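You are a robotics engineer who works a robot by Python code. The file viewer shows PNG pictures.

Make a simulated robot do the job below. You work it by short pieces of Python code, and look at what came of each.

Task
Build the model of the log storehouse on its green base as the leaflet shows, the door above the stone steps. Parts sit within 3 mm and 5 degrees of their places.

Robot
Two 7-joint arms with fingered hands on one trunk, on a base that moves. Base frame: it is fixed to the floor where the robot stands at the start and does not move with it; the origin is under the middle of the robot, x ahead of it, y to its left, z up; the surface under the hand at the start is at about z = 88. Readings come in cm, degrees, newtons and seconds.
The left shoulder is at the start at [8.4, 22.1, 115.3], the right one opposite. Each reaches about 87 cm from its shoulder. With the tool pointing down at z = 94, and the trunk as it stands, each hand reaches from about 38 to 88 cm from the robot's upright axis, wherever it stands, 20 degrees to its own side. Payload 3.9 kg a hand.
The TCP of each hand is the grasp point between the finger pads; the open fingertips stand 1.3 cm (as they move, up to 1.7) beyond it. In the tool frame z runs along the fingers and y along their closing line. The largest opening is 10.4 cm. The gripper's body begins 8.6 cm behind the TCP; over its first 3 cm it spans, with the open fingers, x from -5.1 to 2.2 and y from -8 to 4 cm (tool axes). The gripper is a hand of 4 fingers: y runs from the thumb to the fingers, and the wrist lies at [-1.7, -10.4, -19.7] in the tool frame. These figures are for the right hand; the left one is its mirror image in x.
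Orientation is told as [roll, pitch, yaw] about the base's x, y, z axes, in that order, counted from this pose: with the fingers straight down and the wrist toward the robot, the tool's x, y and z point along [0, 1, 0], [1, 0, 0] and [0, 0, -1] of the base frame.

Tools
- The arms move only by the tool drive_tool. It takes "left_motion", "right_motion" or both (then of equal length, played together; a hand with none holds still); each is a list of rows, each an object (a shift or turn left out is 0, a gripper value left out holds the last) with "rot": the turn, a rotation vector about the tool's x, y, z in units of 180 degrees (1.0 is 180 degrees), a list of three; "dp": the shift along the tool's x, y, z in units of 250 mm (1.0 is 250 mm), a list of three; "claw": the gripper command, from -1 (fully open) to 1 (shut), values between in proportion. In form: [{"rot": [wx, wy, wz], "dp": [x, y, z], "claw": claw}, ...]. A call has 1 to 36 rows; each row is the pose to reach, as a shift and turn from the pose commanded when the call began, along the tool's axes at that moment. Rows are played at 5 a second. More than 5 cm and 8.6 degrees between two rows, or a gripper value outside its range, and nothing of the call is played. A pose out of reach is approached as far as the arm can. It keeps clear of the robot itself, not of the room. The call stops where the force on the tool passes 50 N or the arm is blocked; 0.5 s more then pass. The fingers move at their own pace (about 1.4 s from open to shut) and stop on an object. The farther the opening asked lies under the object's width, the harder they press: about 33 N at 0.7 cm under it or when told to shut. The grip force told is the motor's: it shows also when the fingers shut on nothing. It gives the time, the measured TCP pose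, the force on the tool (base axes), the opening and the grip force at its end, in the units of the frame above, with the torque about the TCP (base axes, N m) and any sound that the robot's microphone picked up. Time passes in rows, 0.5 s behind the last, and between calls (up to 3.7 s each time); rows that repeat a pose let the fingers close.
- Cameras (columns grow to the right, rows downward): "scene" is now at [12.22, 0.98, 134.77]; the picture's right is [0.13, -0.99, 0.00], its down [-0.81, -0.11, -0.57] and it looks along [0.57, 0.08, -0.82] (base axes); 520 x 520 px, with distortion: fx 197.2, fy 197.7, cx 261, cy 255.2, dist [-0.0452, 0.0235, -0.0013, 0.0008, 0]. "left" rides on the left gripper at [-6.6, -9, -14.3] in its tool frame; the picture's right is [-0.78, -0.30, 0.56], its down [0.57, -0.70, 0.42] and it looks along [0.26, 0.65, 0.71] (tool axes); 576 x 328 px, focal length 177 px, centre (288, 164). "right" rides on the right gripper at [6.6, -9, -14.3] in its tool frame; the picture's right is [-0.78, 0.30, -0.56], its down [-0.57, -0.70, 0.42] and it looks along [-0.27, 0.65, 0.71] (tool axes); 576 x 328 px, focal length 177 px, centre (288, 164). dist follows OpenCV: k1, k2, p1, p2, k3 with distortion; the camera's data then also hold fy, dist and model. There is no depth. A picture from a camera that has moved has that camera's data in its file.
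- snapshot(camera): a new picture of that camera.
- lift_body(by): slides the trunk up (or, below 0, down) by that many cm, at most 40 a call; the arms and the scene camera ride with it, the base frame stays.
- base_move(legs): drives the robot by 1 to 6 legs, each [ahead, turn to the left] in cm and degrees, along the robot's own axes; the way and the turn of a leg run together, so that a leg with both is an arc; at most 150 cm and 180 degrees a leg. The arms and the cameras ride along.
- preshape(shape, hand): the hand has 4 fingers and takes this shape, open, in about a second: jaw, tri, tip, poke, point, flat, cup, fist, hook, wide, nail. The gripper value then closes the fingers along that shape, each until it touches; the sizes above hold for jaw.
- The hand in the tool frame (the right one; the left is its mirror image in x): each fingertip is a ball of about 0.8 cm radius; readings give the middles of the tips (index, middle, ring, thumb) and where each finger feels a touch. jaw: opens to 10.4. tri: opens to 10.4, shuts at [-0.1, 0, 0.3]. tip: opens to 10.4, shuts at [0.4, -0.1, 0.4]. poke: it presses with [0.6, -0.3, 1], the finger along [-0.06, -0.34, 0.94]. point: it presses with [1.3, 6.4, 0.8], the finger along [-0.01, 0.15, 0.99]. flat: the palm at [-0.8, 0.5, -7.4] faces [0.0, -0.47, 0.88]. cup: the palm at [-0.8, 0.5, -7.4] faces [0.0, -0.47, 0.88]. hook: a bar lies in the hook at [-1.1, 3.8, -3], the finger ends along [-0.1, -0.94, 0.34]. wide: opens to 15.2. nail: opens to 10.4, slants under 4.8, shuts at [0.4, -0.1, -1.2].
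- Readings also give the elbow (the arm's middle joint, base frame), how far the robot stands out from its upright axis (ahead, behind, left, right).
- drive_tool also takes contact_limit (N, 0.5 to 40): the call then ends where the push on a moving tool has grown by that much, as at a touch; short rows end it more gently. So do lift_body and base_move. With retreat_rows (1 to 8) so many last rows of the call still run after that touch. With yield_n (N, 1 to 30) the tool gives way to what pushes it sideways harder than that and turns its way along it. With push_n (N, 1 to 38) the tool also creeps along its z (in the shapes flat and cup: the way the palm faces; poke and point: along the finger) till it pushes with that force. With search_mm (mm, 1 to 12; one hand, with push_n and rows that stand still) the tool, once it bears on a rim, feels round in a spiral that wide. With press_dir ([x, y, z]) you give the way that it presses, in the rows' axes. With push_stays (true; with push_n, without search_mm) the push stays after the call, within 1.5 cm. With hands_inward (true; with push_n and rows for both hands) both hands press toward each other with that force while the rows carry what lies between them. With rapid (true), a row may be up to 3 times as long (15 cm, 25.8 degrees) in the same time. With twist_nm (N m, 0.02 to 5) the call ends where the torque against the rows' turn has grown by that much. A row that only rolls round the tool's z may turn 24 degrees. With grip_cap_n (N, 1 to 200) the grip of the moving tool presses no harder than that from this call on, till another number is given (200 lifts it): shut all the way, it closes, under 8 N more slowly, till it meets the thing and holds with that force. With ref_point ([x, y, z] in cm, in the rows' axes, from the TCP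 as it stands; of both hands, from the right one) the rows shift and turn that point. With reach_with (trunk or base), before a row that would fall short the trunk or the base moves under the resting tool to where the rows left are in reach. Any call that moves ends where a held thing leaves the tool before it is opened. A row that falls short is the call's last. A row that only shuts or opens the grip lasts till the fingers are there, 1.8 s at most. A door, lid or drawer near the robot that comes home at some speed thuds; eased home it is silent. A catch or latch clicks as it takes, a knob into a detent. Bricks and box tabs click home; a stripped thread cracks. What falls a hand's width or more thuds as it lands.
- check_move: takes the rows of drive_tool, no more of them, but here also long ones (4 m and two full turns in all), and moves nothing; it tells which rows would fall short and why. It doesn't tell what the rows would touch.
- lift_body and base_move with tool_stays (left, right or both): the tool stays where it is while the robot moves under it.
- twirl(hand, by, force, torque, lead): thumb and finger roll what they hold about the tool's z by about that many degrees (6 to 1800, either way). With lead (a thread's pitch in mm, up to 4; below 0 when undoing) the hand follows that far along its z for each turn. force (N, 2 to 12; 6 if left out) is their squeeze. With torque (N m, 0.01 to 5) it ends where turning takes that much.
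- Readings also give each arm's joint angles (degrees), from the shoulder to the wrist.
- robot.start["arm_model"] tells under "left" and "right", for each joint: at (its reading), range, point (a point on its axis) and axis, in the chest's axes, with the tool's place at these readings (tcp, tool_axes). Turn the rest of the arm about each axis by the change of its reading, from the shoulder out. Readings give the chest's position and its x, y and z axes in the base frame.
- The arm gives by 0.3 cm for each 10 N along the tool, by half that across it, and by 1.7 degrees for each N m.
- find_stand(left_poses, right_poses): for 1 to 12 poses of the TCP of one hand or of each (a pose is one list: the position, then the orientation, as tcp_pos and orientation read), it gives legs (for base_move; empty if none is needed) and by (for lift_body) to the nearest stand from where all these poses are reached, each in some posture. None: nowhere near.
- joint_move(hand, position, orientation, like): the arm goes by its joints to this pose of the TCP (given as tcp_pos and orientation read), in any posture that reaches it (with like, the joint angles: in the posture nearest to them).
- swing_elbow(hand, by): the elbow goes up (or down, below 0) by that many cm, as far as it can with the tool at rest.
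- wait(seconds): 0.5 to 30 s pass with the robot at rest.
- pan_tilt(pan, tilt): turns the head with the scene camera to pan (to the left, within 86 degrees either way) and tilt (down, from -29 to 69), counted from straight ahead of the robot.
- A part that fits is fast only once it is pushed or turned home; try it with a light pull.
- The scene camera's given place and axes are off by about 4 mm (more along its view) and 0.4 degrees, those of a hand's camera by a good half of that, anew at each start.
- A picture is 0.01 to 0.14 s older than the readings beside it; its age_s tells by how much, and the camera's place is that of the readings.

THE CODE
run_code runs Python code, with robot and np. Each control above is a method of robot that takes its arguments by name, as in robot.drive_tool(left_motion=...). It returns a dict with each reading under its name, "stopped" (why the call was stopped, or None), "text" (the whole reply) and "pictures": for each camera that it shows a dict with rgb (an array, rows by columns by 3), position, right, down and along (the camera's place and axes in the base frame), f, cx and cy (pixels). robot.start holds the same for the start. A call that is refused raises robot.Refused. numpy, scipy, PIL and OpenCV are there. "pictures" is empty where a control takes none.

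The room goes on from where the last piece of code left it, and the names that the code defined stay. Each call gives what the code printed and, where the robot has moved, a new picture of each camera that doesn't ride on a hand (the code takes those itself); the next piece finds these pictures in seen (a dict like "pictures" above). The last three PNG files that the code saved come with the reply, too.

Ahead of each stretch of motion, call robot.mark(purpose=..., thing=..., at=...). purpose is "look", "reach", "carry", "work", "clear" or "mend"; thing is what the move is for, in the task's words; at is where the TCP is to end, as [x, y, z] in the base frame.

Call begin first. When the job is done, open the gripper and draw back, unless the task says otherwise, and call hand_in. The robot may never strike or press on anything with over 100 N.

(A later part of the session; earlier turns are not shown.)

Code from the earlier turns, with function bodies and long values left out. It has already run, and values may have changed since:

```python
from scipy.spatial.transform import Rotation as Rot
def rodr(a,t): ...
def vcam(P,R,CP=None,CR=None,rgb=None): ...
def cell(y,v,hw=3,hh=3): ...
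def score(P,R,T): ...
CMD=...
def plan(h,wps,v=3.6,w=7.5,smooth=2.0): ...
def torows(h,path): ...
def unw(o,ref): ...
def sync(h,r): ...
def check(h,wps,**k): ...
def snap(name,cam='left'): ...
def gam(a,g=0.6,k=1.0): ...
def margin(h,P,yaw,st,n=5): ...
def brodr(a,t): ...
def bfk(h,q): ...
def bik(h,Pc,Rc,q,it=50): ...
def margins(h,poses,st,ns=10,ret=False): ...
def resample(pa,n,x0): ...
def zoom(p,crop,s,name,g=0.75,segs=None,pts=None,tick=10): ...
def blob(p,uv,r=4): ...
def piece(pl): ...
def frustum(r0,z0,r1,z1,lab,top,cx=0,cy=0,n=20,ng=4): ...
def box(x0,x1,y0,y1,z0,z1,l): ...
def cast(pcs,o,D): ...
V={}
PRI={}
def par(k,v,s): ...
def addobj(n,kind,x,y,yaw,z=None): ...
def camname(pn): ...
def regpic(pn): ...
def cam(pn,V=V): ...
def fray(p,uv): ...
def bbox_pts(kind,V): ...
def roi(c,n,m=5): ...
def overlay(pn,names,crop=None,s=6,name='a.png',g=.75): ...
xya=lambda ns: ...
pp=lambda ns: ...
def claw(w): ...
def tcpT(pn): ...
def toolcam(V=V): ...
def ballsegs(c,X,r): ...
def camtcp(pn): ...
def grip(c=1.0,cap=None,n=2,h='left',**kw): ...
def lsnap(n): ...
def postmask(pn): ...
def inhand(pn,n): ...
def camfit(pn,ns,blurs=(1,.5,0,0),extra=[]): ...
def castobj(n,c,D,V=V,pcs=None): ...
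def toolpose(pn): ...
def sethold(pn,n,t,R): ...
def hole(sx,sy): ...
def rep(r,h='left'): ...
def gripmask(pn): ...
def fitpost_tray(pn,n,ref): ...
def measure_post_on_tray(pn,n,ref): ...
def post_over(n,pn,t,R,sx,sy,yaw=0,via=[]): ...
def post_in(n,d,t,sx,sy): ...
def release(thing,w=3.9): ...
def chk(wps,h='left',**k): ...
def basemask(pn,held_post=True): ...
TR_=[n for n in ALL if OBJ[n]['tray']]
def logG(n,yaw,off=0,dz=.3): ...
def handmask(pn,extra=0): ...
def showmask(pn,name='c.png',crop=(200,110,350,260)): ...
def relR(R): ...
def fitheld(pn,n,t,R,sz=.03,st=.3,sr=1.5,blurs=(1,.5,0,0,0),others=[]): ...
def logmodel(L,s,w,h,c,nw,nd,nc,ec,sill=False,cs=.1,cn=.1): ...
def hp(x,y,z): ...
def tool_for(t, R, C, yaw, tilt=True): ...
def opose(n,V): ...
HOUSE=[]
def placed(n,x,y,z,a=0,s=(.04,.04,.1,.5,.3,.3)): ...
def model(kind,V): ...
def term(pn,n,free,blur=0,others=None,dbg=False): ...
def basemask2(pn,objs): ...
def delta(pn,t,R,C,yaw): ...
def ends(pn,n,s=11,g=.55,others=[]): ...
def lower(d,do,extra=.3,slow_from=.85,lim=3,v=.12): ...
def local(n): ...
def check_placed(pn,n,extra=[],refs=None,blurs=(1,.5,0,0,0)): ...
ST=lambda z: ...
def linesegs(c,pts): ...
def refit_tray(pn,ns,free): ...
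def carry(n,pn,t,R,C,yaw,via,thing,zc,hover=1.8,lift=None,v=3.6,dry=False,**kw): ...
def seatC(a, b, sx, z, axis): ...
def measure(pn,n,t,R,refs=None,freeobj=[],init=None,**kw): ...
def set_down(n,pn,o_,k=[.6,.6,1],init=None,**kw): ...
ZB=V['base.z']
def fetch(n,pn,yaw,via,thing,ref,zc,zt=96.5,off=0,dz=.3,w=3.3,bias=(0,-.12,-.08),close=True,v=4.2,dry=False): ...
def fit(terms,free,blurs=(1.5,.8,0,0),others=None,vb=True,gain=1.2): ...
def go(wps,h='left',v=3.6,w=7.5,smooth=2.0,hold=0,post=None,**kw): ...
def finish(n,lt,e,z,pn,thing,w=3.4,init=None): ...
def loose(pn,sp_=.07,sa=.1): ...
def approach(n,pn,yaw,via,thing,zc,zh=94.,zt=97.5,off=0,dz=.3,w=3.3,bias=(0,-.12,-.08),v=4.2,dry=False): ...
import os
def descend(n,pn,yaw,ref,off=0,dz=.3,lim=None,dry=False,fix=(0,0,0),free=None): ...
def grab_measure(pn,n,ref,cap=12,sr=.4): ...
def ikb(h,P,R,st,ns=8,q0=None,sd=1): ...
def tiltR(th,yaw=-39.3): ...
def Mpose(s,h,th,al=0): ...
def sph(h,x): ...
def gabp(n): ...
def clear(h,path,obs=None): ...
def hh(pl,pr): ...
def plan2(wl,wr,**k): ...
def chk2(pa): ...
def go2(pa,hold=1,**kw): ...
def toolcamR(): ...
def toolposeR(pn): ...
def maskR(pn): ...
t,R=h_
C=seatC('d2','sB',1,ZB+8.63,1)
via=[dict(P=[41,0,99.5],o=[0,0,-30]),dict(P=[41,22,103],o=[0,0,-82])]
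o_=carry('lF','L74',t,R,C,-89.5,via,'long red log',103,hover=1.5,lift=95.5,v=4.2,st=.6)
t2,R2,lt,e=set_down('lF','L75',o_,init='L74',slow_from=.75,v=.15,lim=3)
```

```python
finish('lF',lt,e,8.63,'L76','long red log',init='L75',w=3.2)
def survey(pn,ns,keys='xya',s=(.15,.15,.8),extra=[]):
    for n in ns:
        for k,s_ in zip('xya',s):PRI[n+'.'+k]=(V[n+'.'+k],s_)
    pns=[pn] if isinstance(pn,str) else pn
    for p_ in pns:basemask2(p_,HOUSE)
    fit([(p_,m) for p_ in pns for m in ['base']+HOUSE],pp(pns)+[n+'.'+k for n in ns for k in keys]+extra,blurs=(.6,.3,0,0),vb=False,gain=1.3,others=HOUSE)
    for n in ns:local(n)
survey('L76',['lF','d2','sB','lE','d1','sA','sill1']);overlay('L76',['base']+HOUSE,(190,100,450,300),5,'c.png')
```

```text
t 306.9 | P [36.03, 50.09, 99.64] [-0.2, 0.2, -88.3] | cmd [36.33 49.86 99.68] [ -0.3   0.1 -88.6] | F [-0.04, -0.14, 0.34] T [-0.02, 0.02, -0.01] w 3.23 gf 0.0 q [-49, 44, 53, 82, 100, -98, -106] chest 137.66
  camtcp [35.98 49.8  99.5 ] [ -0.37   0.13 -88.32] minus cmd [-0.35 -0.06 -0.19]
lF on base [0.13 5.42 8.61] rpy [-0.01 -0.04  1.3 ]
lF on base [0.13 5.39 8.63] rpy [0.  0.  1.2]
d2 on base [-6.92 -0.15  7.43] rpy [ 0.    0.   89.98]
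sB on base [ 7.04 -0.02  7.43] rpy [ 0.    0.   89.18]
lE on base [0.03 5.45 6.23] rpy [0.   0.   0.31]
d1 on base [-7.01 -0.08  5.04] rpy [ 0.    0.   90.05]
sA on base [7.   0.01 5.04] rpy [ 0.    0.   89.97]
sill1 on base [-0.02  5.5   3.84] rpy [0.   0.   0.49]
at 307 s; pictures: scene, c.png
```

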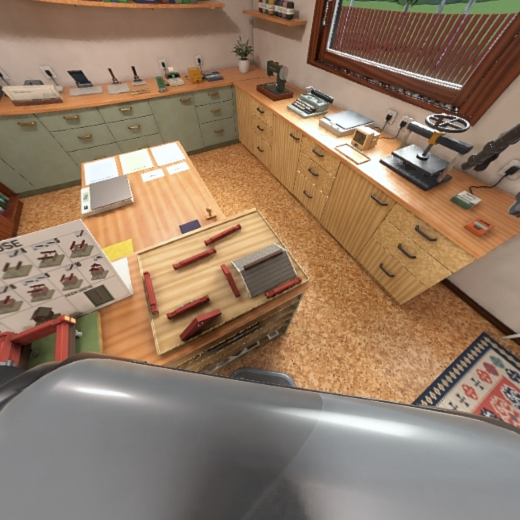

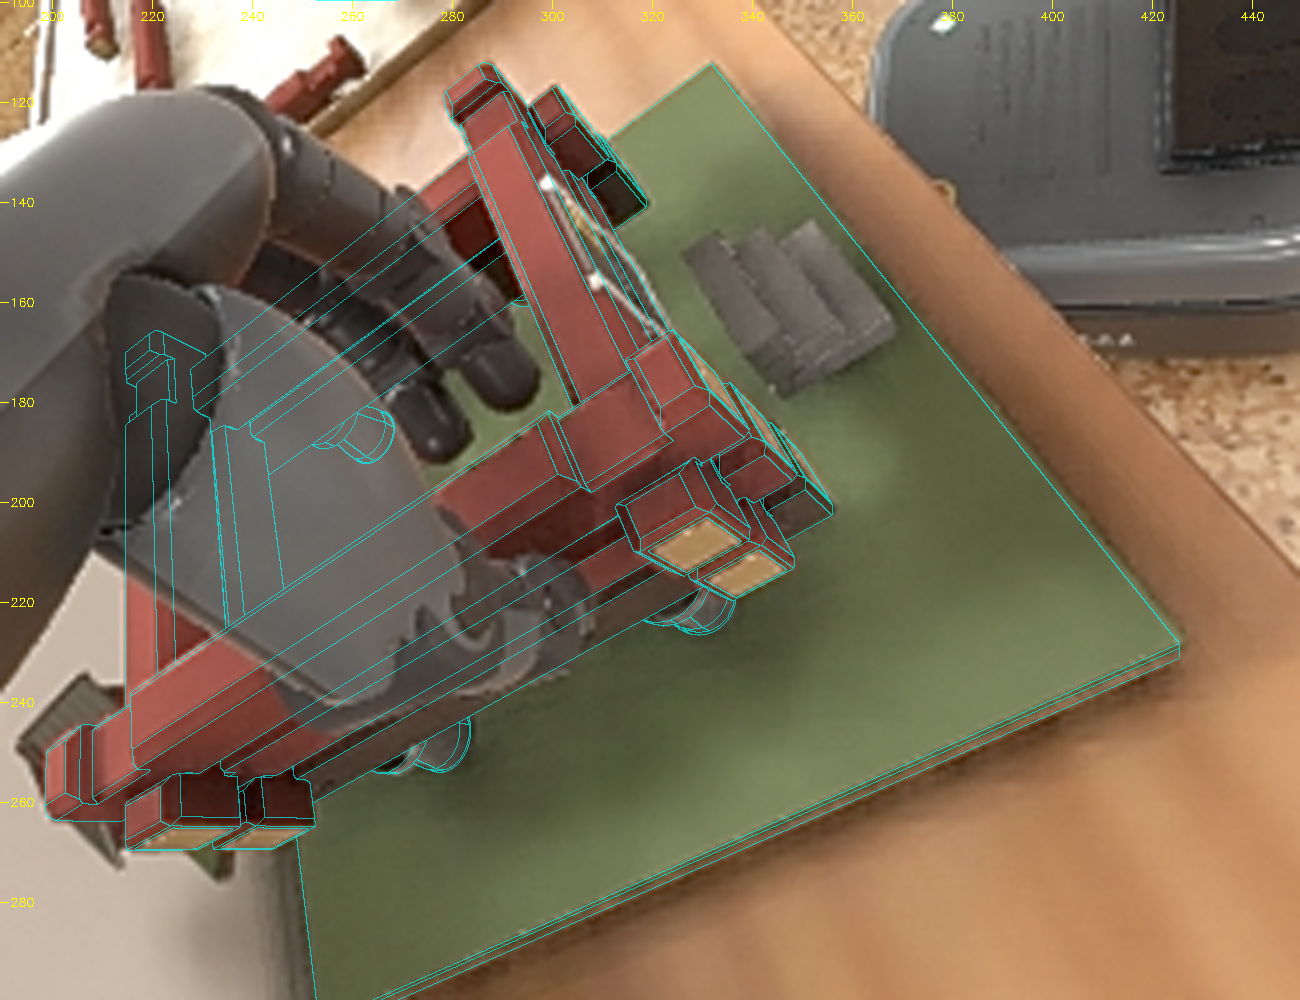

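```python
res=approach('lC','L77',0,[dict(P=[43,24,103],o=[0,0,-55]),dict(P=[53,2,99],o=[0,0,-8])],'long red log',103,zh=93.2,zt=96.5,dz=.15,w=3.3)
if res:
    descend('lC','L77',0,['lD'],dz=.15,dry=True);overlay('L77',TR_,(190,100,450,300),5,'a.png')
```

```text
OK [55.97 -3.74 90.24] -0.11696932543868566
t 313.6 | P [55.91, -3.51, 93.3] [-0.3, -0.1, 0.1] | cmd [55.97 -3.74 93.2 ] [ 0.   0.  -0.1] | F [-0.2, -0.5, 0.6] T [0.0, 0.01, 0.04] w 3.28 gf 0.0 q [-1, 12, -8, 99, -15, -71, 49] chest 137.62
elbow [17.49, 18.08, 109.13] tips [[-0.91, 2.42, 0.44], [1.14, 2.44, 0.44], [3.0, -0.69, -5.34], [0.09, -2.43, 0.23]]
  camtcp [56.03 -3.71 93.43] [-0.44 -0.18  0.14] minus cmd [0.05 0.03 0.23]
lC [56.   -3.56 89.82] -88.89
shift [ 0.01 -0.02 -3.07] turn -0.27
at 314 s; pictures: scene, b.png, a.png
```

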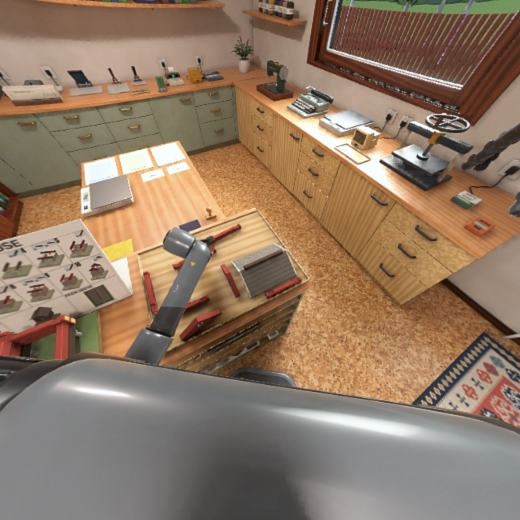

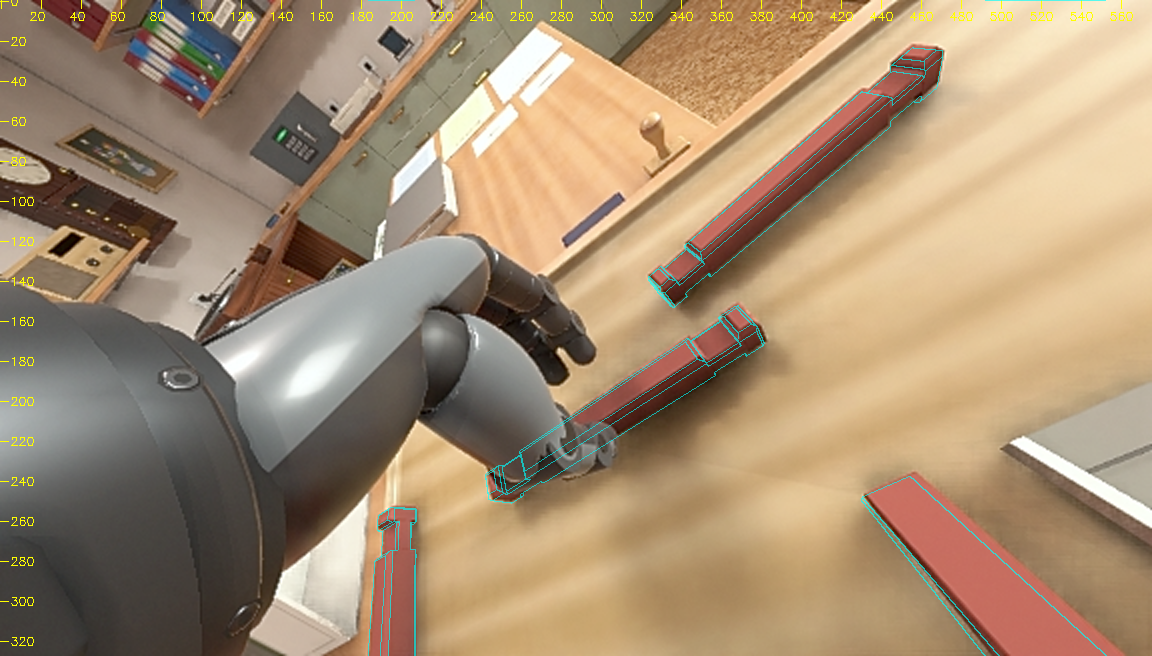

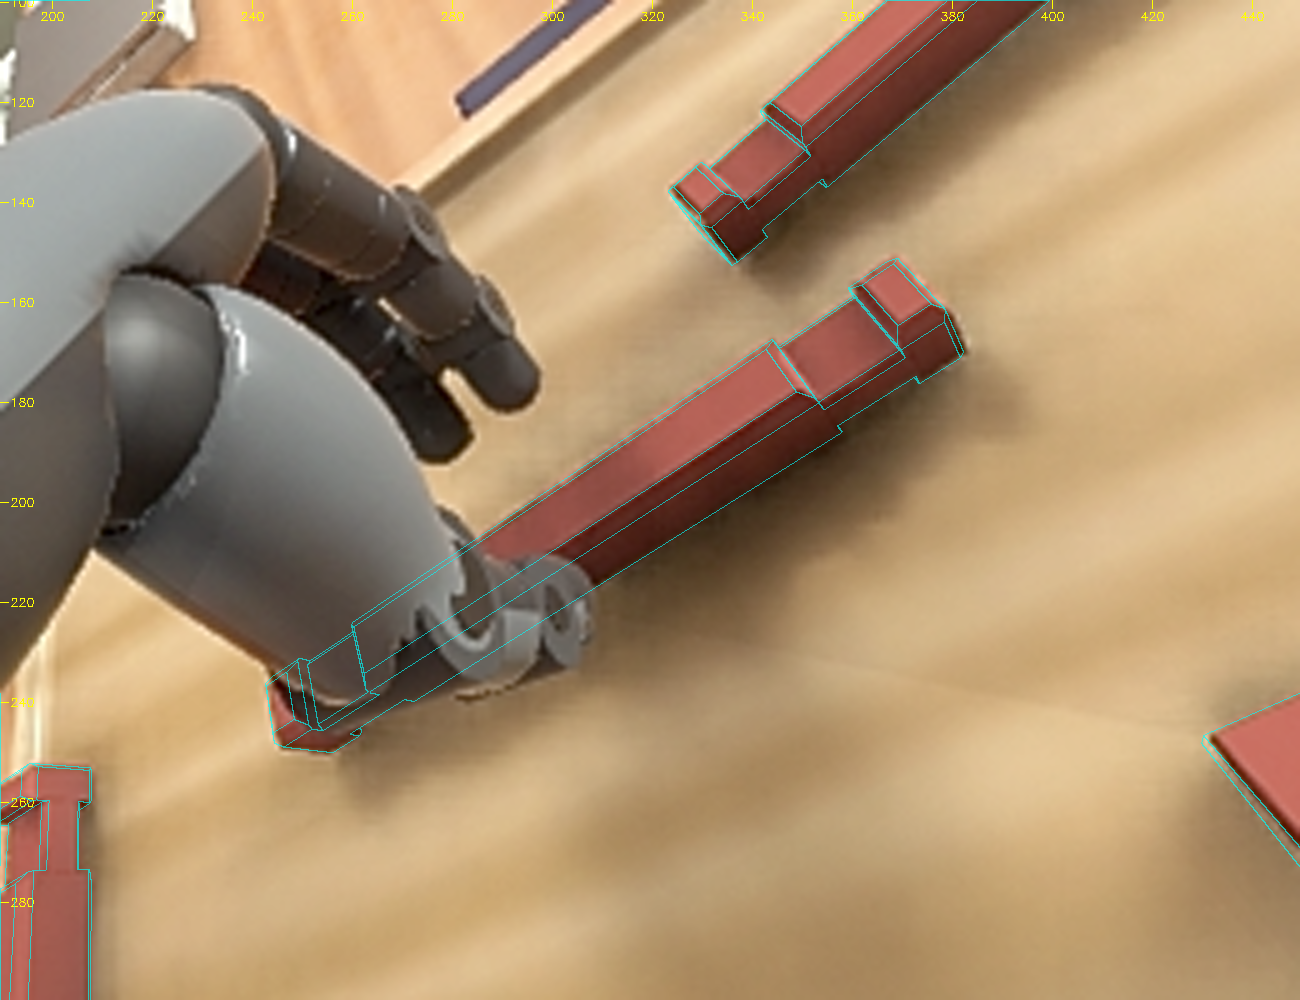

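```python
descend('lC','L77',0,['lD'],dz=.15)
t,R=h_=grab_measure('L78','lC',['lD','lA','g2']);os.replace('a.png','b.png')
Cm=seatC('d2','sB',-1,ZB+8.63,1);C=hp(0.02,-5.53,8.63);print(Cm,C)
if .15<t[2]<.75:
    via=[dict(P=[50,6,100],o=[0,0,-35]),dict(P=[43,24,103],o=[0,0,-82])]
    o_=carry('lC','L79',t,R,C,-89.8,via,'long red log',103,hover=1.4,lift=95,v=4.2)
```

```text
lC [55.99 -3.56 89.82] -88.96
shift [ 0.02 -0.06 -3.06] turn -0.29
t 318.6 | P [55.91, -3.55, 90.24] [-0.4, -0.1, 0.1] | cmd [55.99 -3.8  90.14] [ 0.   0.  -0.4] | F [0.13, -0.1, 0.08] T [0.03, -0.01, 0.0] w 1.3 gf 11.8 q [-1, 12, -9, 94, -16, -66, 51] chest 137.62
    left_touch [[-0.78, 0.78, 0.36], [1.16, 0.72, 0.4], None, [0.02, -1.0, 0.21]]
tips [[-0.79, 1.44, 0.45], [1.07, 1.14, 0.42], [3.03, -0.7, -5.57], [0.03, -1.66, 0.28]]
  camtcp [55.8  -3.64 90.29] [-0.37 -0.08 -0.  ] minus cmd [-0.2   0.16  0.15]
L78 in hand [ 0.12 -0.13  0.37] yaw/tilt/roll [-2.3  -0.37  0.35] tool [55.85 -3.65 90.2 ] [-0.41 -0.27 -0.  ]
notches [33.22 39.17] [47.1  39.27] span 13.88 z 97.98
[40.16 39.22 99.18] [40.16 39.28  8.63]
36 rows: row 19, 20, 21, 22, 23, 24, 25, 26, 27, 28, 29, 30, 31, 32, 33, 34, 35, 36 (row 19: the arm is stretched; short by 1.6 cm and 0.0 degrees; the last pose is in reach with the trunk moved by -75.0 cm; with reach_with the robot looks
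at 321 s; pictures: scene, b.png
```

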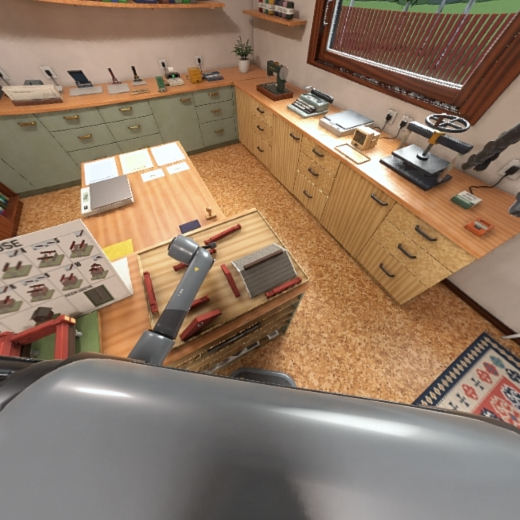

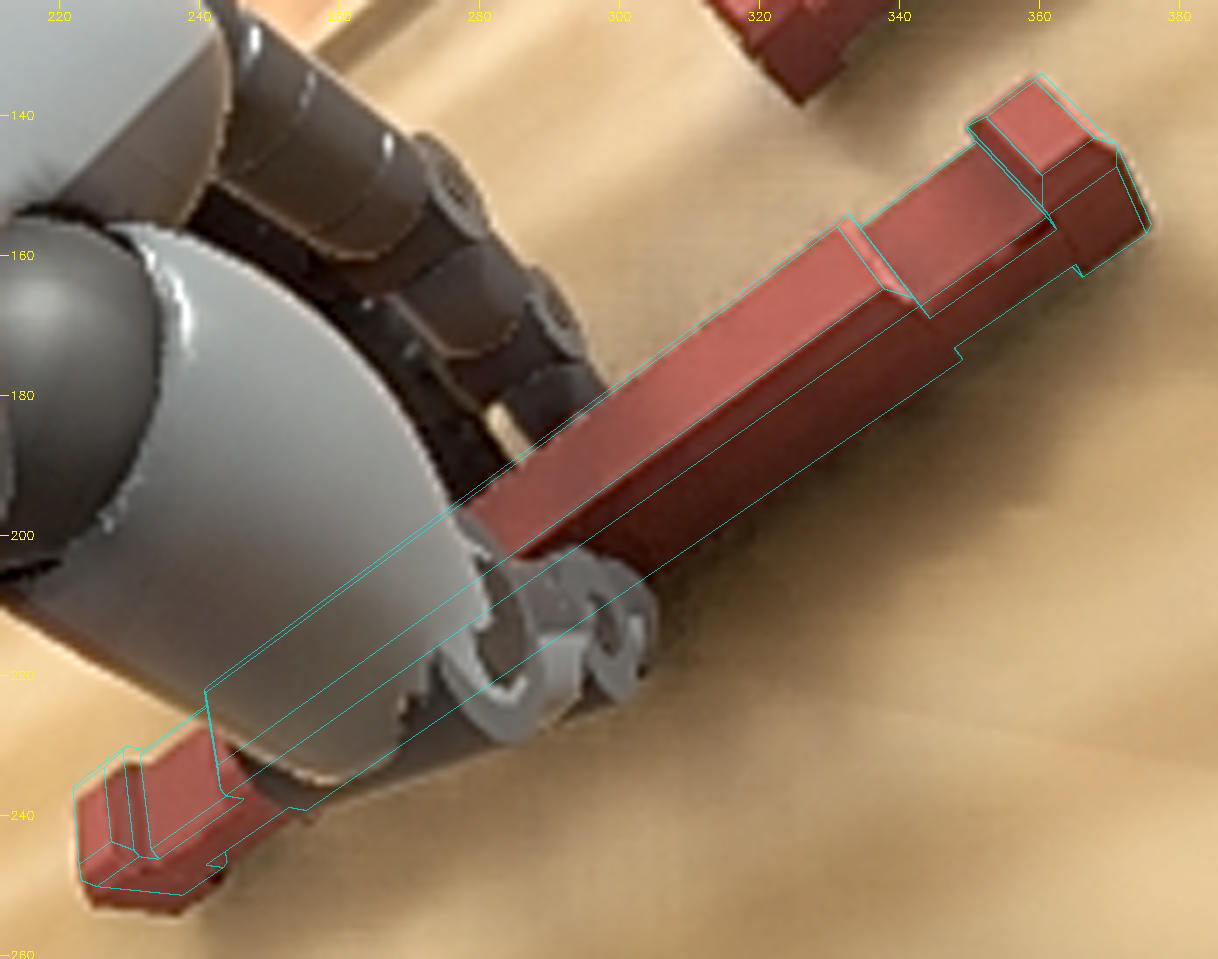

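```python
def refit_held(pn,n,t,R,others,k=3,**kw):
    for i in range(k):
        t0,R0=t,R;t,R=fitheld(pn,n,t,R,blurs=(2.5,1.5,1,.5,0,0) if i==0 else (1,.5,0,0),others=others,**dict(dict(sz=.01,st=.1,sr=.4),**kw))
        if abs(relR(R)[0]-relR(R0)[0])<.15 and np.linalg.norm(t-t0)<.04:break
    return t,R
R=Rot.from_euler('z',-1.5,degrees=True).as_matrix()@R
t,R=refit_held('L78','lC',t,R,TR_);overlay('L78',['lC'],name='b.png')
C=hp(0.02,-5.53,ZB+8.63);print(C)
via=[dict(P=[50,6,100],o=[0,0,-35]),dict(P=[43,24,103],o=[0,0,-82])]
o_=carry('lC','L79',t,R,C,-89.8,via,'long red log',103,hover=1.4,lift=95,v=4.2)
```

```text
L78 in hand [ 0.14 -0.23  0.37] yaw/tilt/roll [-3.27 -0.38  0.96] tool [55.85 -3.65 90.2 ] [-0.41 -0.27 -0.  ]
L78 in hand [ 0.13 -0.25  0.37] yaw/tilt/roll [-3.27 -0.39  1.44] tool [55.85 -3.65 90.2 ] [-0.41 -0.27 -0.  ]
[40.16 39.28 99.18]
OK
t 327.7 | P [39.68, 39.22, 100.94] [-0.3, -0.1, -92.9] | cmd [ 40.02  39.04 100.95] [ -0.4   0.  -93.2] | F [-0.8, 0.9, -0.8] T [0.01, 0.0, -0.01] w 1.33 gf 12.3 q [-50, 45, 47, 100, 102, -91, -93] chest 137.69
    left_touch [[-0.78, 0.78, 0.23], [1.11, 0.74, 0.39], None, [-0.01, -1.12, 0.31]]
elbow [8.07, 41.99, 126.17] tips [[-0.84, 1.31, 0.39], [1.07, 1.14, 0.42], [3.0, -0.48, -6.4], [0.03, -1.66, 0.28]]
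  camtcp [ 39.91  38.77 101.04] [ -0.31  -0.09 -92.99] minus cmd [-0.11 -0.27  0.09]
camcorr [ 0.2   0.03  0.07 -0.07  0.03  0.14]
L79 in hand [ 0.12 -0.28  0.38] yaw/tilt/roll [-4.12 -0.11  1.66] tool [ 39.8   38.83 100.85] [ -0.22   0.03 -93.06]
delta [ 0.22  0.18 -1.29] dori [ 0.11 -0.03 -0.96]
at 328 s; pictures: scene, b.png, a.png
```

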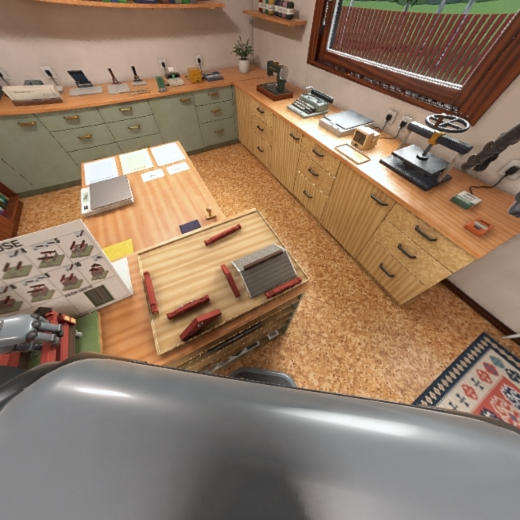

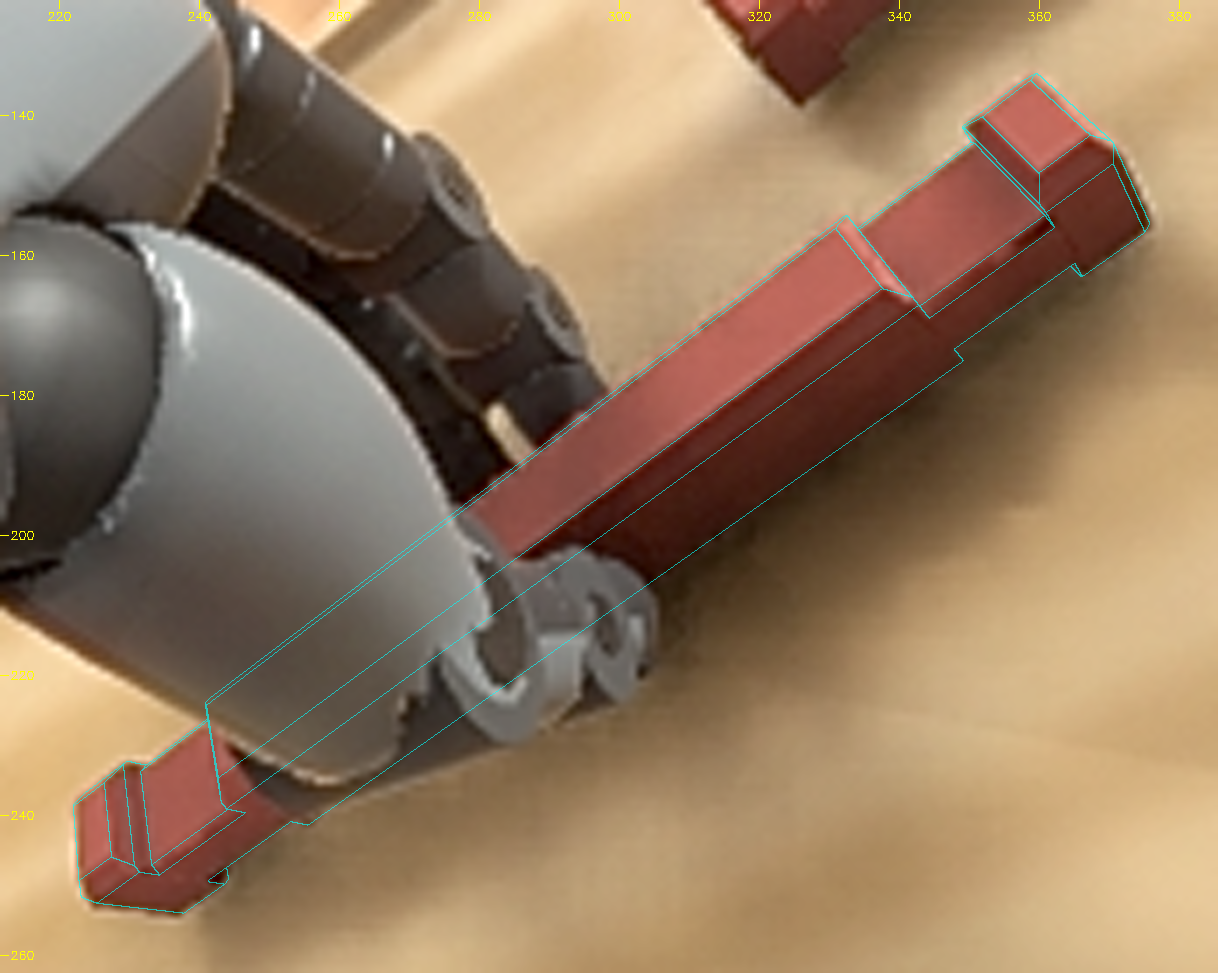

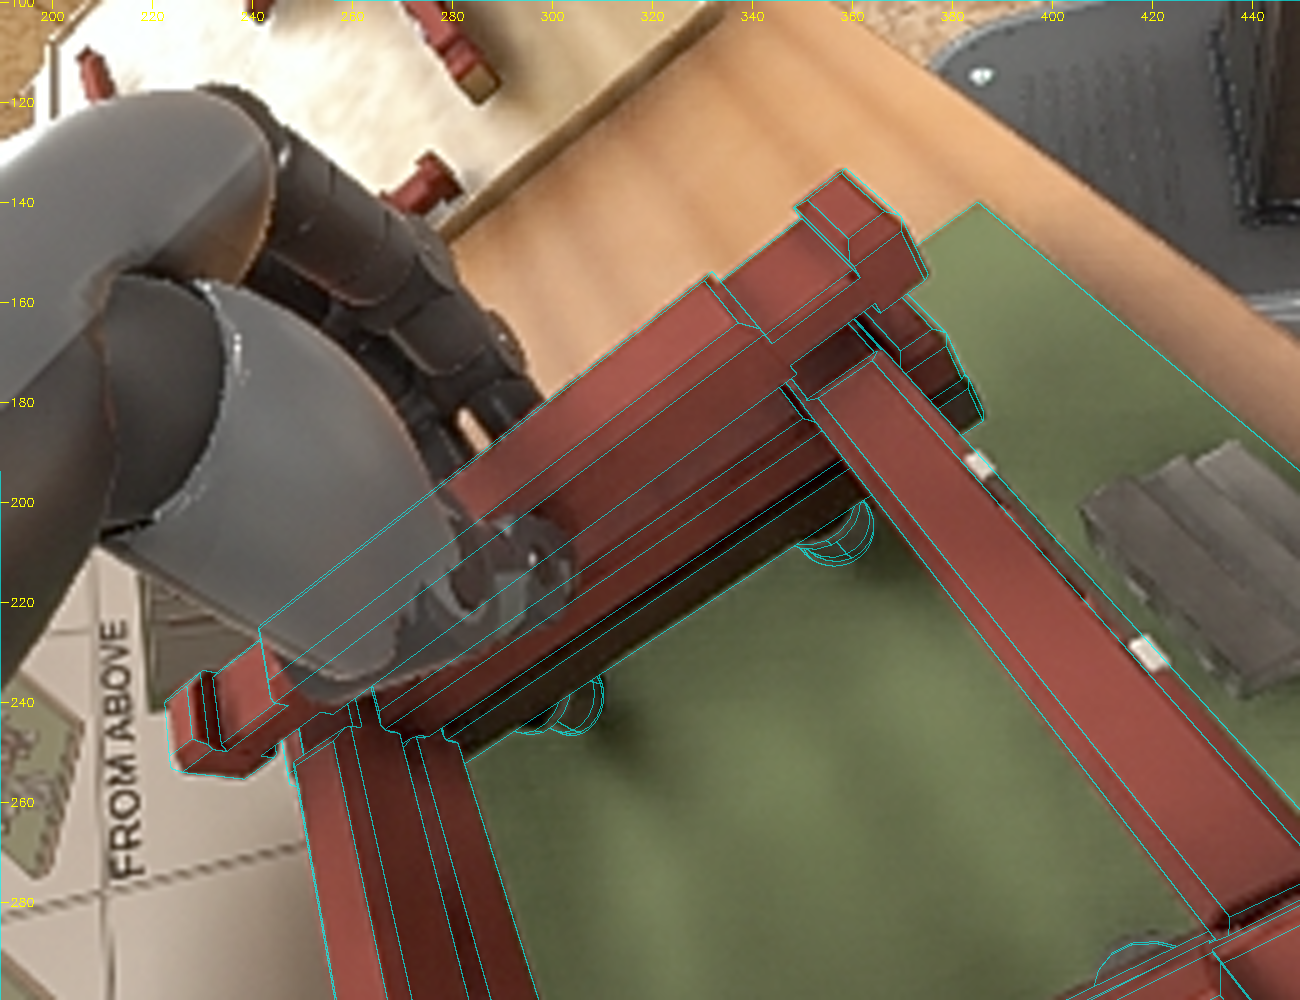

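```python
t2,R2,lt,e=set_down('lC','L80',o_,init='L79',slow_from=.75,v=.15,lim=3)
```

```text
t 333.1 | P [40.01, 39.48, 99.42] [-0.4, -0.2, -93.7] | cmd [40.23 39.21 99.42] [ -0.3  -0.  -94.1] | F [0.2, -0.2, 1.0] T [-0.03, 0.04, 0.0] w 1.49 gf 12.0 q [-48, 45, 45, 98, 101, -91, -95] chest 137.69
   STOP: stopped in row 11 (left hand): the force on the tool changed by as much as was asked; the commanded pose now lies on the row's line, as far along as the tool got
    left_touch [[-0.77, 0.76, 0.32], [1.08, 0.6, 0.31], None, [0.01, -1.12, 0.21]]
height above seat -0.23
tips [[-0.77, 1.24, 0.3], [1.08, 1.26, 0.31], [3.0, -0.48, -6.4], [0.01, -1.67, 0.22]]
  camtcp [40.04 39.14 99.37] [ -0.36  -0.04 -93.74] minus cmd [-0.2  -0.08 -0.05]
camcorr [-0.04 -0.04 -0.14  0.03 -0.01 -0.19]
L80 in hand [ 0.13 -0.29  0.36] yaw/tilt/roll [-4.15 -0.67  2.31] tool [40.   39.18 99.52] [ -0.49  -0.12 -93.62]
lC on base [ 0.01 -5.34  8.6 ] rpy [  -2.17    0.17 -179.36]
at 333 s; pictures: scene, a.png, b.png
```

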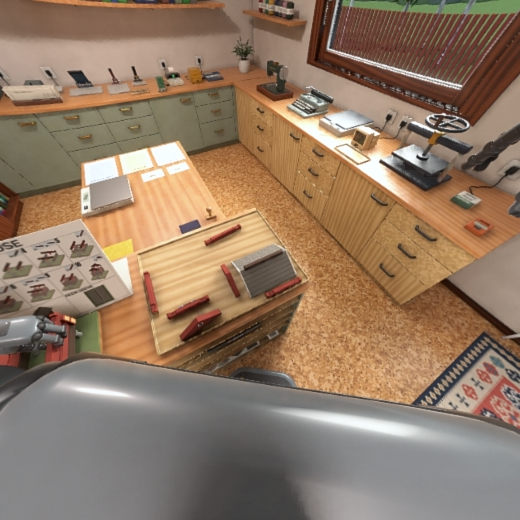

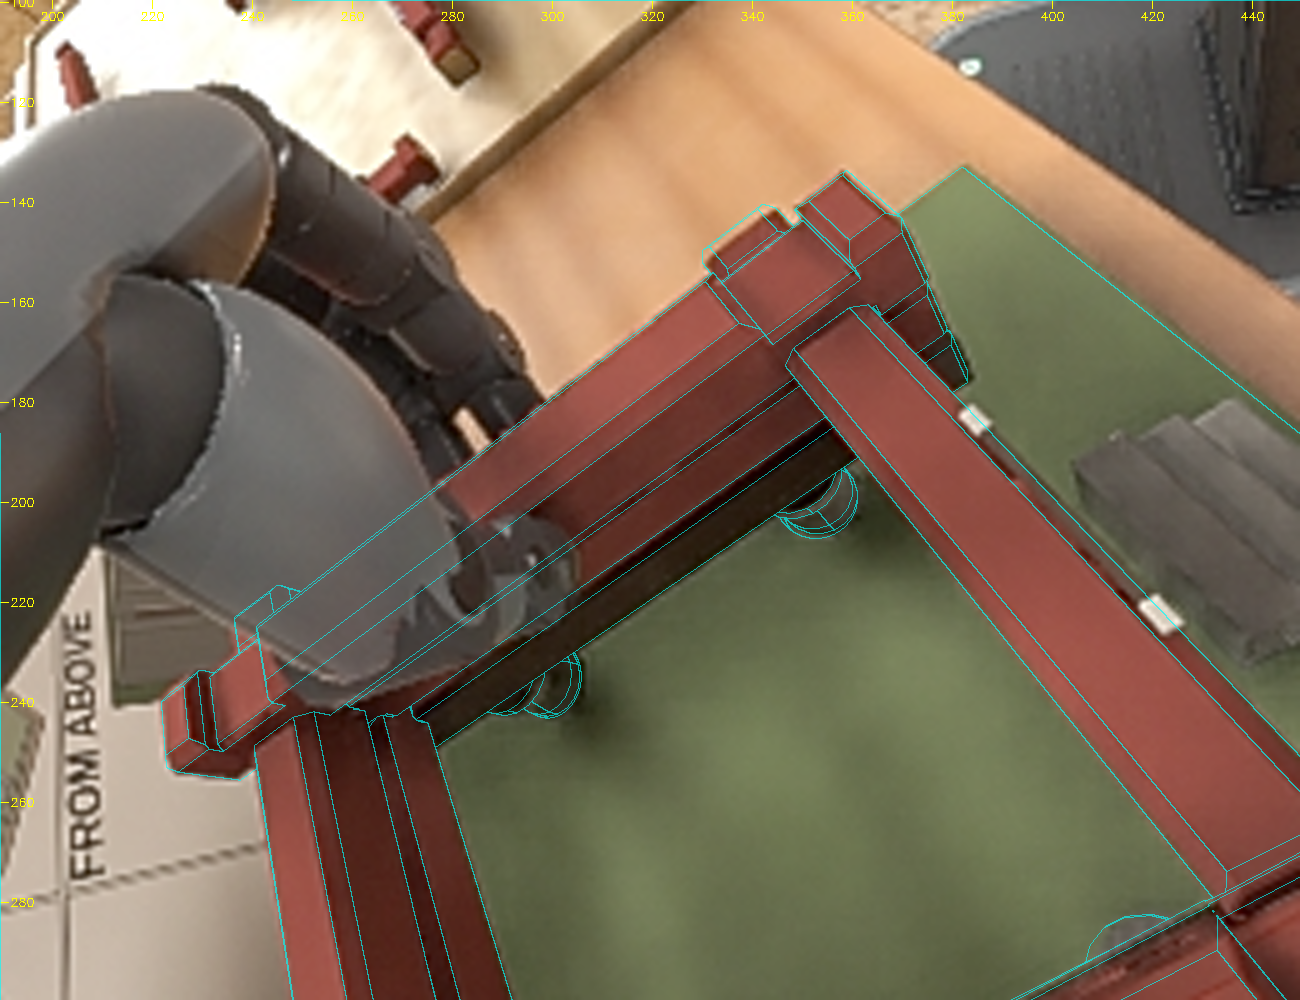

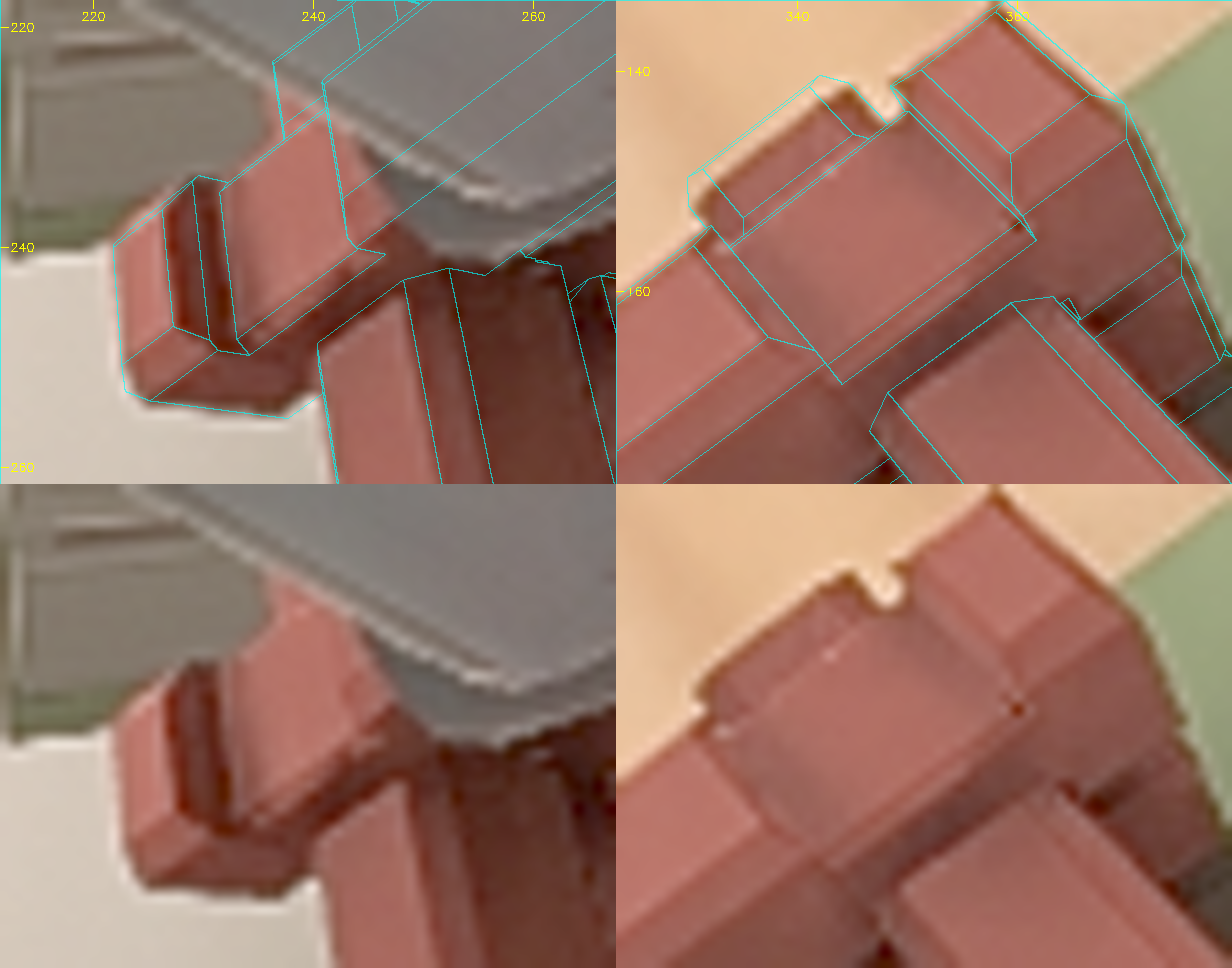

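```python
sv={k:V[k] for k in V if k.startswith('lC.')}
for n in ['d2','sB','lF','lB','lE','d1','sA']:
    for k,s_ in zip('xya',(.15,.2,.8)):PRI[n+'.'+k]=(V[n+'.'+k],s_)
V['d2.y']+=.15
basemask2('L80',HOUSE+['lC']);fit([('L80',m) for m in ['base']+HOUSE],pp(['L80'])+xya(['d2','sB','lF','lB','lE','d1','sA']),blurs=(.8,.4,0,0),vb=False,gain=1.3,others=HOUSE+['lC'])
t2,R2=fitheld('L80','lC',t2,R2,sz=.05,st=.5,sr=.5,others=HOUSE)
for n in ['d2','sB','lF','lB','lE','d1','sA','lC']:lt,e=local(n)
overlay('L80',['base']+HOUSE+['lC'],(190,100,576,328),3,'a.png')
```

```text
L80 in hand [ 0.14 -0.28  0.37] yaw/tilt/roll [-4.15 -0.68  2.43] tool [40.04 39.15 99.57] [ -0.36  -0.04 -93.79]
d2 on base [-6.87  0.04  7.43] rpy [ 0.    0.   89.74]
sB on base [ 7.19 -0.04  7.43] rpy [ 0.    0.   89.83]
lF on base [0.2  5.31 8.63] rpy [0.   0.   0.61]
lB on base [ 0.05 -5.52  6.23] rpy [0.   0.   0.09]
lE on base [0.03 5.45 6.23] rpy [0.   0.   0.31]
d1 on base [-7.01 -0.08  5.04] rpy [ 0.    0.   90.05]
sA on base [7.09 0.05 5.04] rpy [ 0.    0.   90.01]
lC on base [ 0.06 -5.39  8.65] rpy [  -2.37    0.32 -179.54]
at 333 s; pictures: a.png
```

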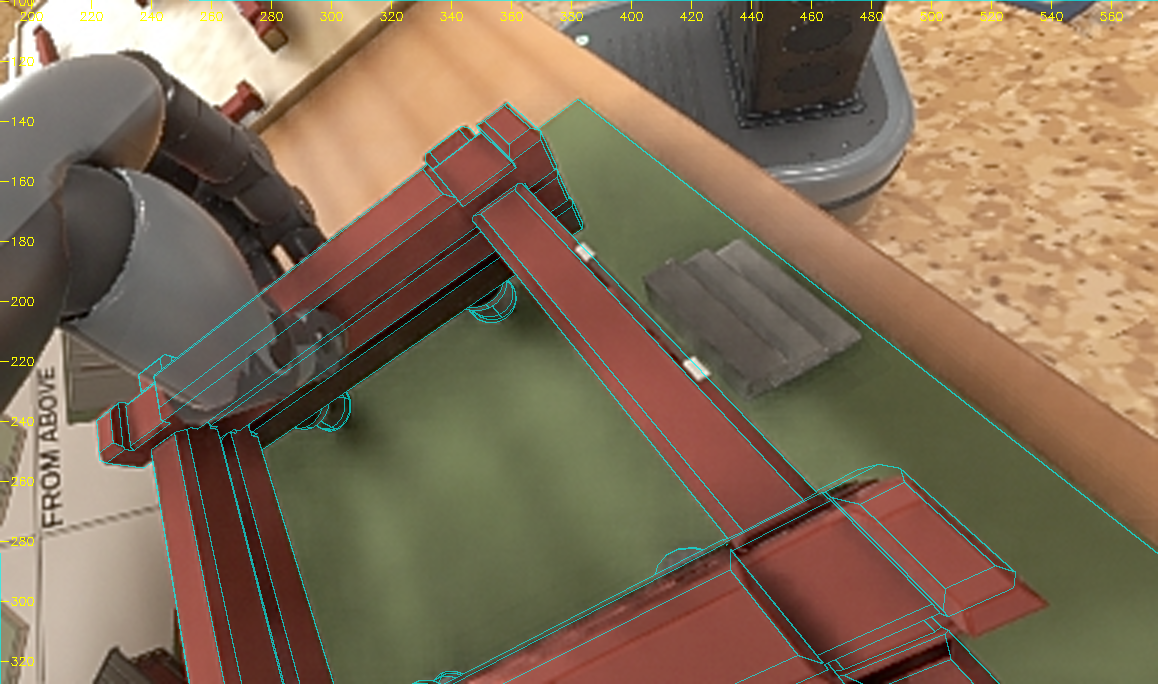

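```python
V['lF.y']=5.5;V['lF.x']=.05;V['lF.a']=0.2
def survey2(pn,ns,held=[],blurs=(2,1.2,.6,.3,0,0),s=(.15,.2,.8)):
    for n in ns:
        for k,s_ in zip('xya',s):PRI[n+'.'+k]=(V[n+'.'+k],s_)
    for bl in(blurs[:2],blurs[2:]):
        basemask2(pn,HOUSE+held);fit([(pn,m) for m in ['base']+HOUSE],pp([pn])+xya(ns),blurs=bl,vb=False,gain=1.3,others=HOUSE+held)
    for n in ns:local(n)
survey2('L80',['d2','sB','lF','lB','lE','d1','sA'],['lC'])
t2,R2=fitheld('L80','lC',t2,R2,sz=.05,st=.5,sr=.5,others=HOUSE);lt,e=local('lC')
overlay('L80',['base']+HOUSE+['lC'],(190,100,576,328),3,'a.png')
```

```text
d2 on base [-6.83  0.02  7.43] rpy [ 0.    0.   89.76]
sB on base [7.19 0.01 7.43] rpy [ 0.    0.   90.02]
lF on base [0.13 5.44 8.63] rpy [ 0.    0.   -0.32]
lB on base [ 0.1  -5.52  6.23] rpy [0.  0.  0.1]
lE on base [0.15 5.42 6.23] rpy [0.   0.   0.23]
d1 on base [-7.01 -0.08  5.04] rpy [ 0.    0.   90.05]
sA on base [7.11 0.11 5.04] rpy [ 0.    0.   90.08]
L80 in hand [ 0.15 -0.28  0.37] yaw/tilt/roll [-4.16 -0.71  2.56] tool [40.08 39.14 99.54] [ -0.31  -0.11 -93.75]
lC on base [ 0.1  -5.4   8.61] rpy [  -2.43    0.39 -179.48]
at 333 s; pictures: a.png
```

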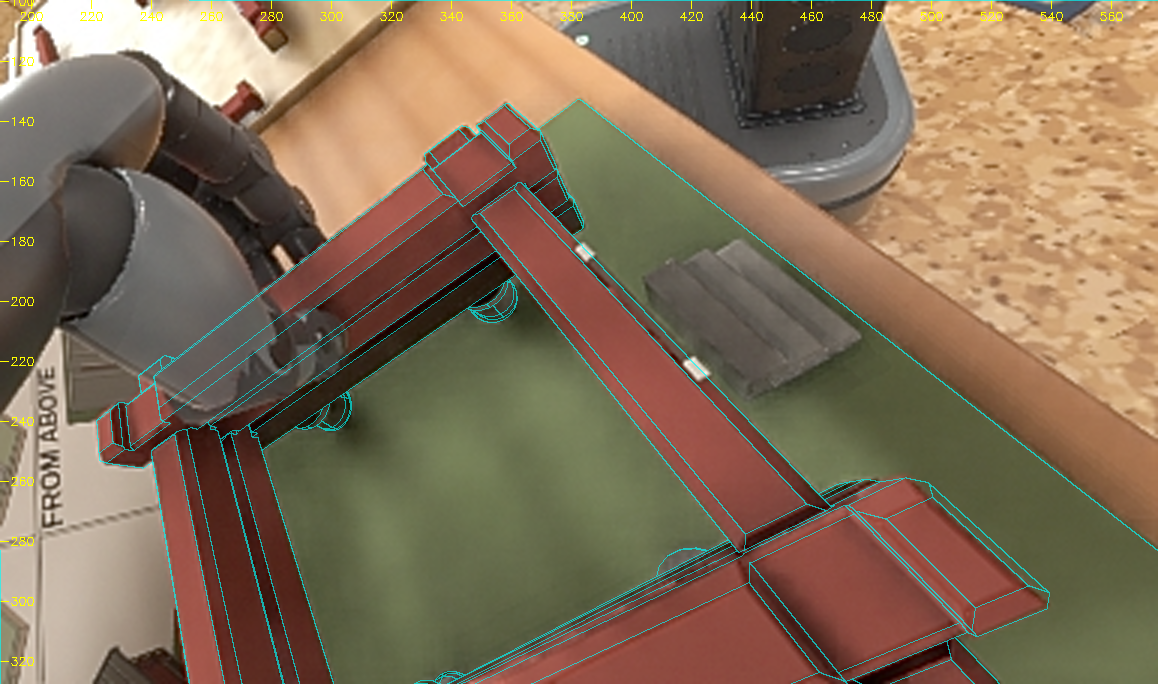

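```python
def nudge_release(thing,d,da=0,w=3.3):
    P=CMD['left']['P']+d;robot.mark(purpose='clear',thing=thing,at=(P+[0,0,5]).tolist())
    return go([dict(P=P,o=CMD['left']['o']+[0,0,da],n=2),dict(n=1),dict(c=claw(w),n=1)],smooth=0) if np.abs(d).max()>0 or da else go([dict(c=claw(w),n=1)],smooth=0)
def finish2(n,lt,a,z,pn,thing,init,d=(0,0,0),da=0,w=3.3,ns=[]):
    d=np.array(d,float);placed(n,lt[0]+d[0],lt[1]+d[1],z,a+da,s=(.1,.1,.1,.3,.4,.5));r=nudge_release(thing,d,da,w);lsnap(pn);loose(pn,.12,.12)
    for i in range(6):V['%s.%d'%(pn,i)]=V['%s.%d'%(init,i)]
    check_placed(pn,n,[],blurs=(1,.5,0,0))
    for k in 'rp':V[n+'.'+k]=0
    V[n+'.z']=z
    if ns:survey2(pn,[n]+ns,blurs=(1,.6,.3,0,0),s=(.1,.1,.5))
    overlay(pn,['base']+HOUSE,(190,80,576,328),3,'c.png')
finish2('lC',lt,.5,8.63,'L81','long red log','L80',d=(-.1,-.07,.05),da=-.3,ns=['d2','sB','lF','lB','lE','sA'])
```

```text
t 335.6 | P [39.93, 39.2, 99.48] [-0.3, -0.1, -94.3] | cmd [40.13 39.14 99.47] [ -0.3  -0.  -94.4] | F [0.27, 0.21, 0.27] T [0.0, 0.01, 0.02] w 3.3 gf 0.1 q [-48, 45, 45, 98, 101, -91, -95] chest 137.69
  camtcp [39.9  39.07 99.49] [ -0.34  -0.11 -94.12] minus cmd [-0.23 -0.07  0.02]
lC on base [ 0.09 -5.48  8.62] rpy [ 0.3  -0.55  0.37]
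lC on base [ 0.13 -5.49  8.63] rpy [ 0.    0.   -0.08]
d2 on base [-6.84  0.01  7.43] rpy [ 0.   0.  89.9]
sB on base [7.2  0.01 7.43] rpy [ 0.    0.   90.13]
lF on base [0.19 5.44 8.63] rpy [ 0.   0.  -0.3]
lB on base [ 0.09 -5.51  6.23] rpy [0.   0.   0.24]
lE on base [0.19 5.42 6.23] rpy [0.   0.   0.35]
sA on base [7.11 0.14 5.04] rpy [ 0.    0.   90.12]
at 336 s; pictures: scene, c.png
```

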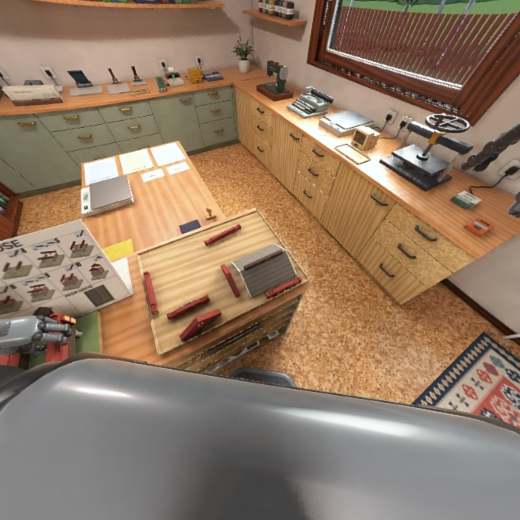

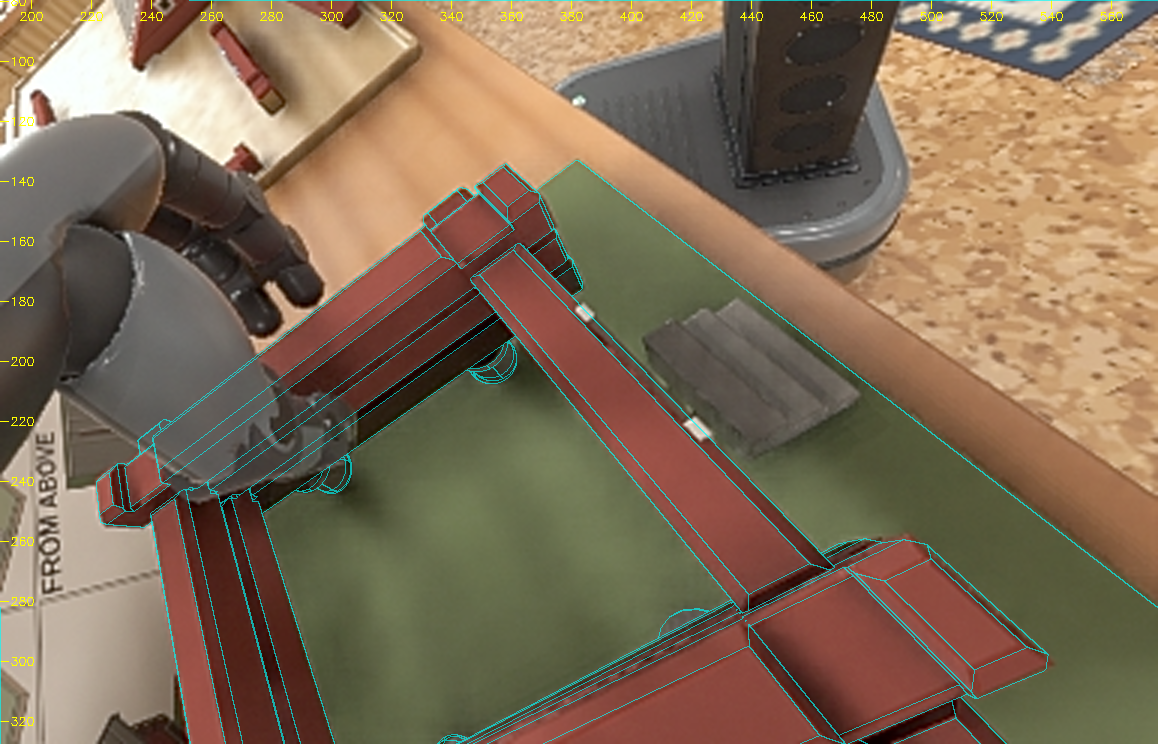

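```python
res=approach('d3','L82',-180,[dict(P=[40,22,103],o=[0,0,-130]),dict(P=[38,8,99],o=[0,0,-172])],'front log with the blue lintel',103.5,zh=93.2,zt=96.5,dz=.15,w=3.3)
if res:
    descend('d3','L82',-180,['g1'],dz=.15,dry=True);overlay('L82',TR_,(190,100,450,300),5,'a.png')
```

```text
OK [37.36  4.8  90.24] -180.29735451432208
t 341.9 | P [37.31, 5.01, 93.31] [-0.2, -0.3, -180.0] | cmd [37.36  4.8  93.2 ] [   0.     0.  -180.3] | F [0.2, 0.1, 0.2] T [0.0, 0.02, -0.01] w 3.36 gf 0.0 q [2, 57, -24, 113, 86, -99, -110] chest 137.84
elbow [28.5, 31.51, 121.17] tips [[-0.87, 2.46, 0.21], [1.11, 2.35, 0.46], [3.05, -0.67, -5.39], [0.01, -2.53, 0.34]]
  camtcp [37.18  4.6  93.38] [  -0.12   -0.04 -179.84] minus cmd [-0.18 -0.2   0.18]
d3 [37.34  4.85 89.82] 91.05
shift [ 0.22  0.27 -3.04] turn -0.26
at 342 s; pictures: scene, b.png, a.png
```

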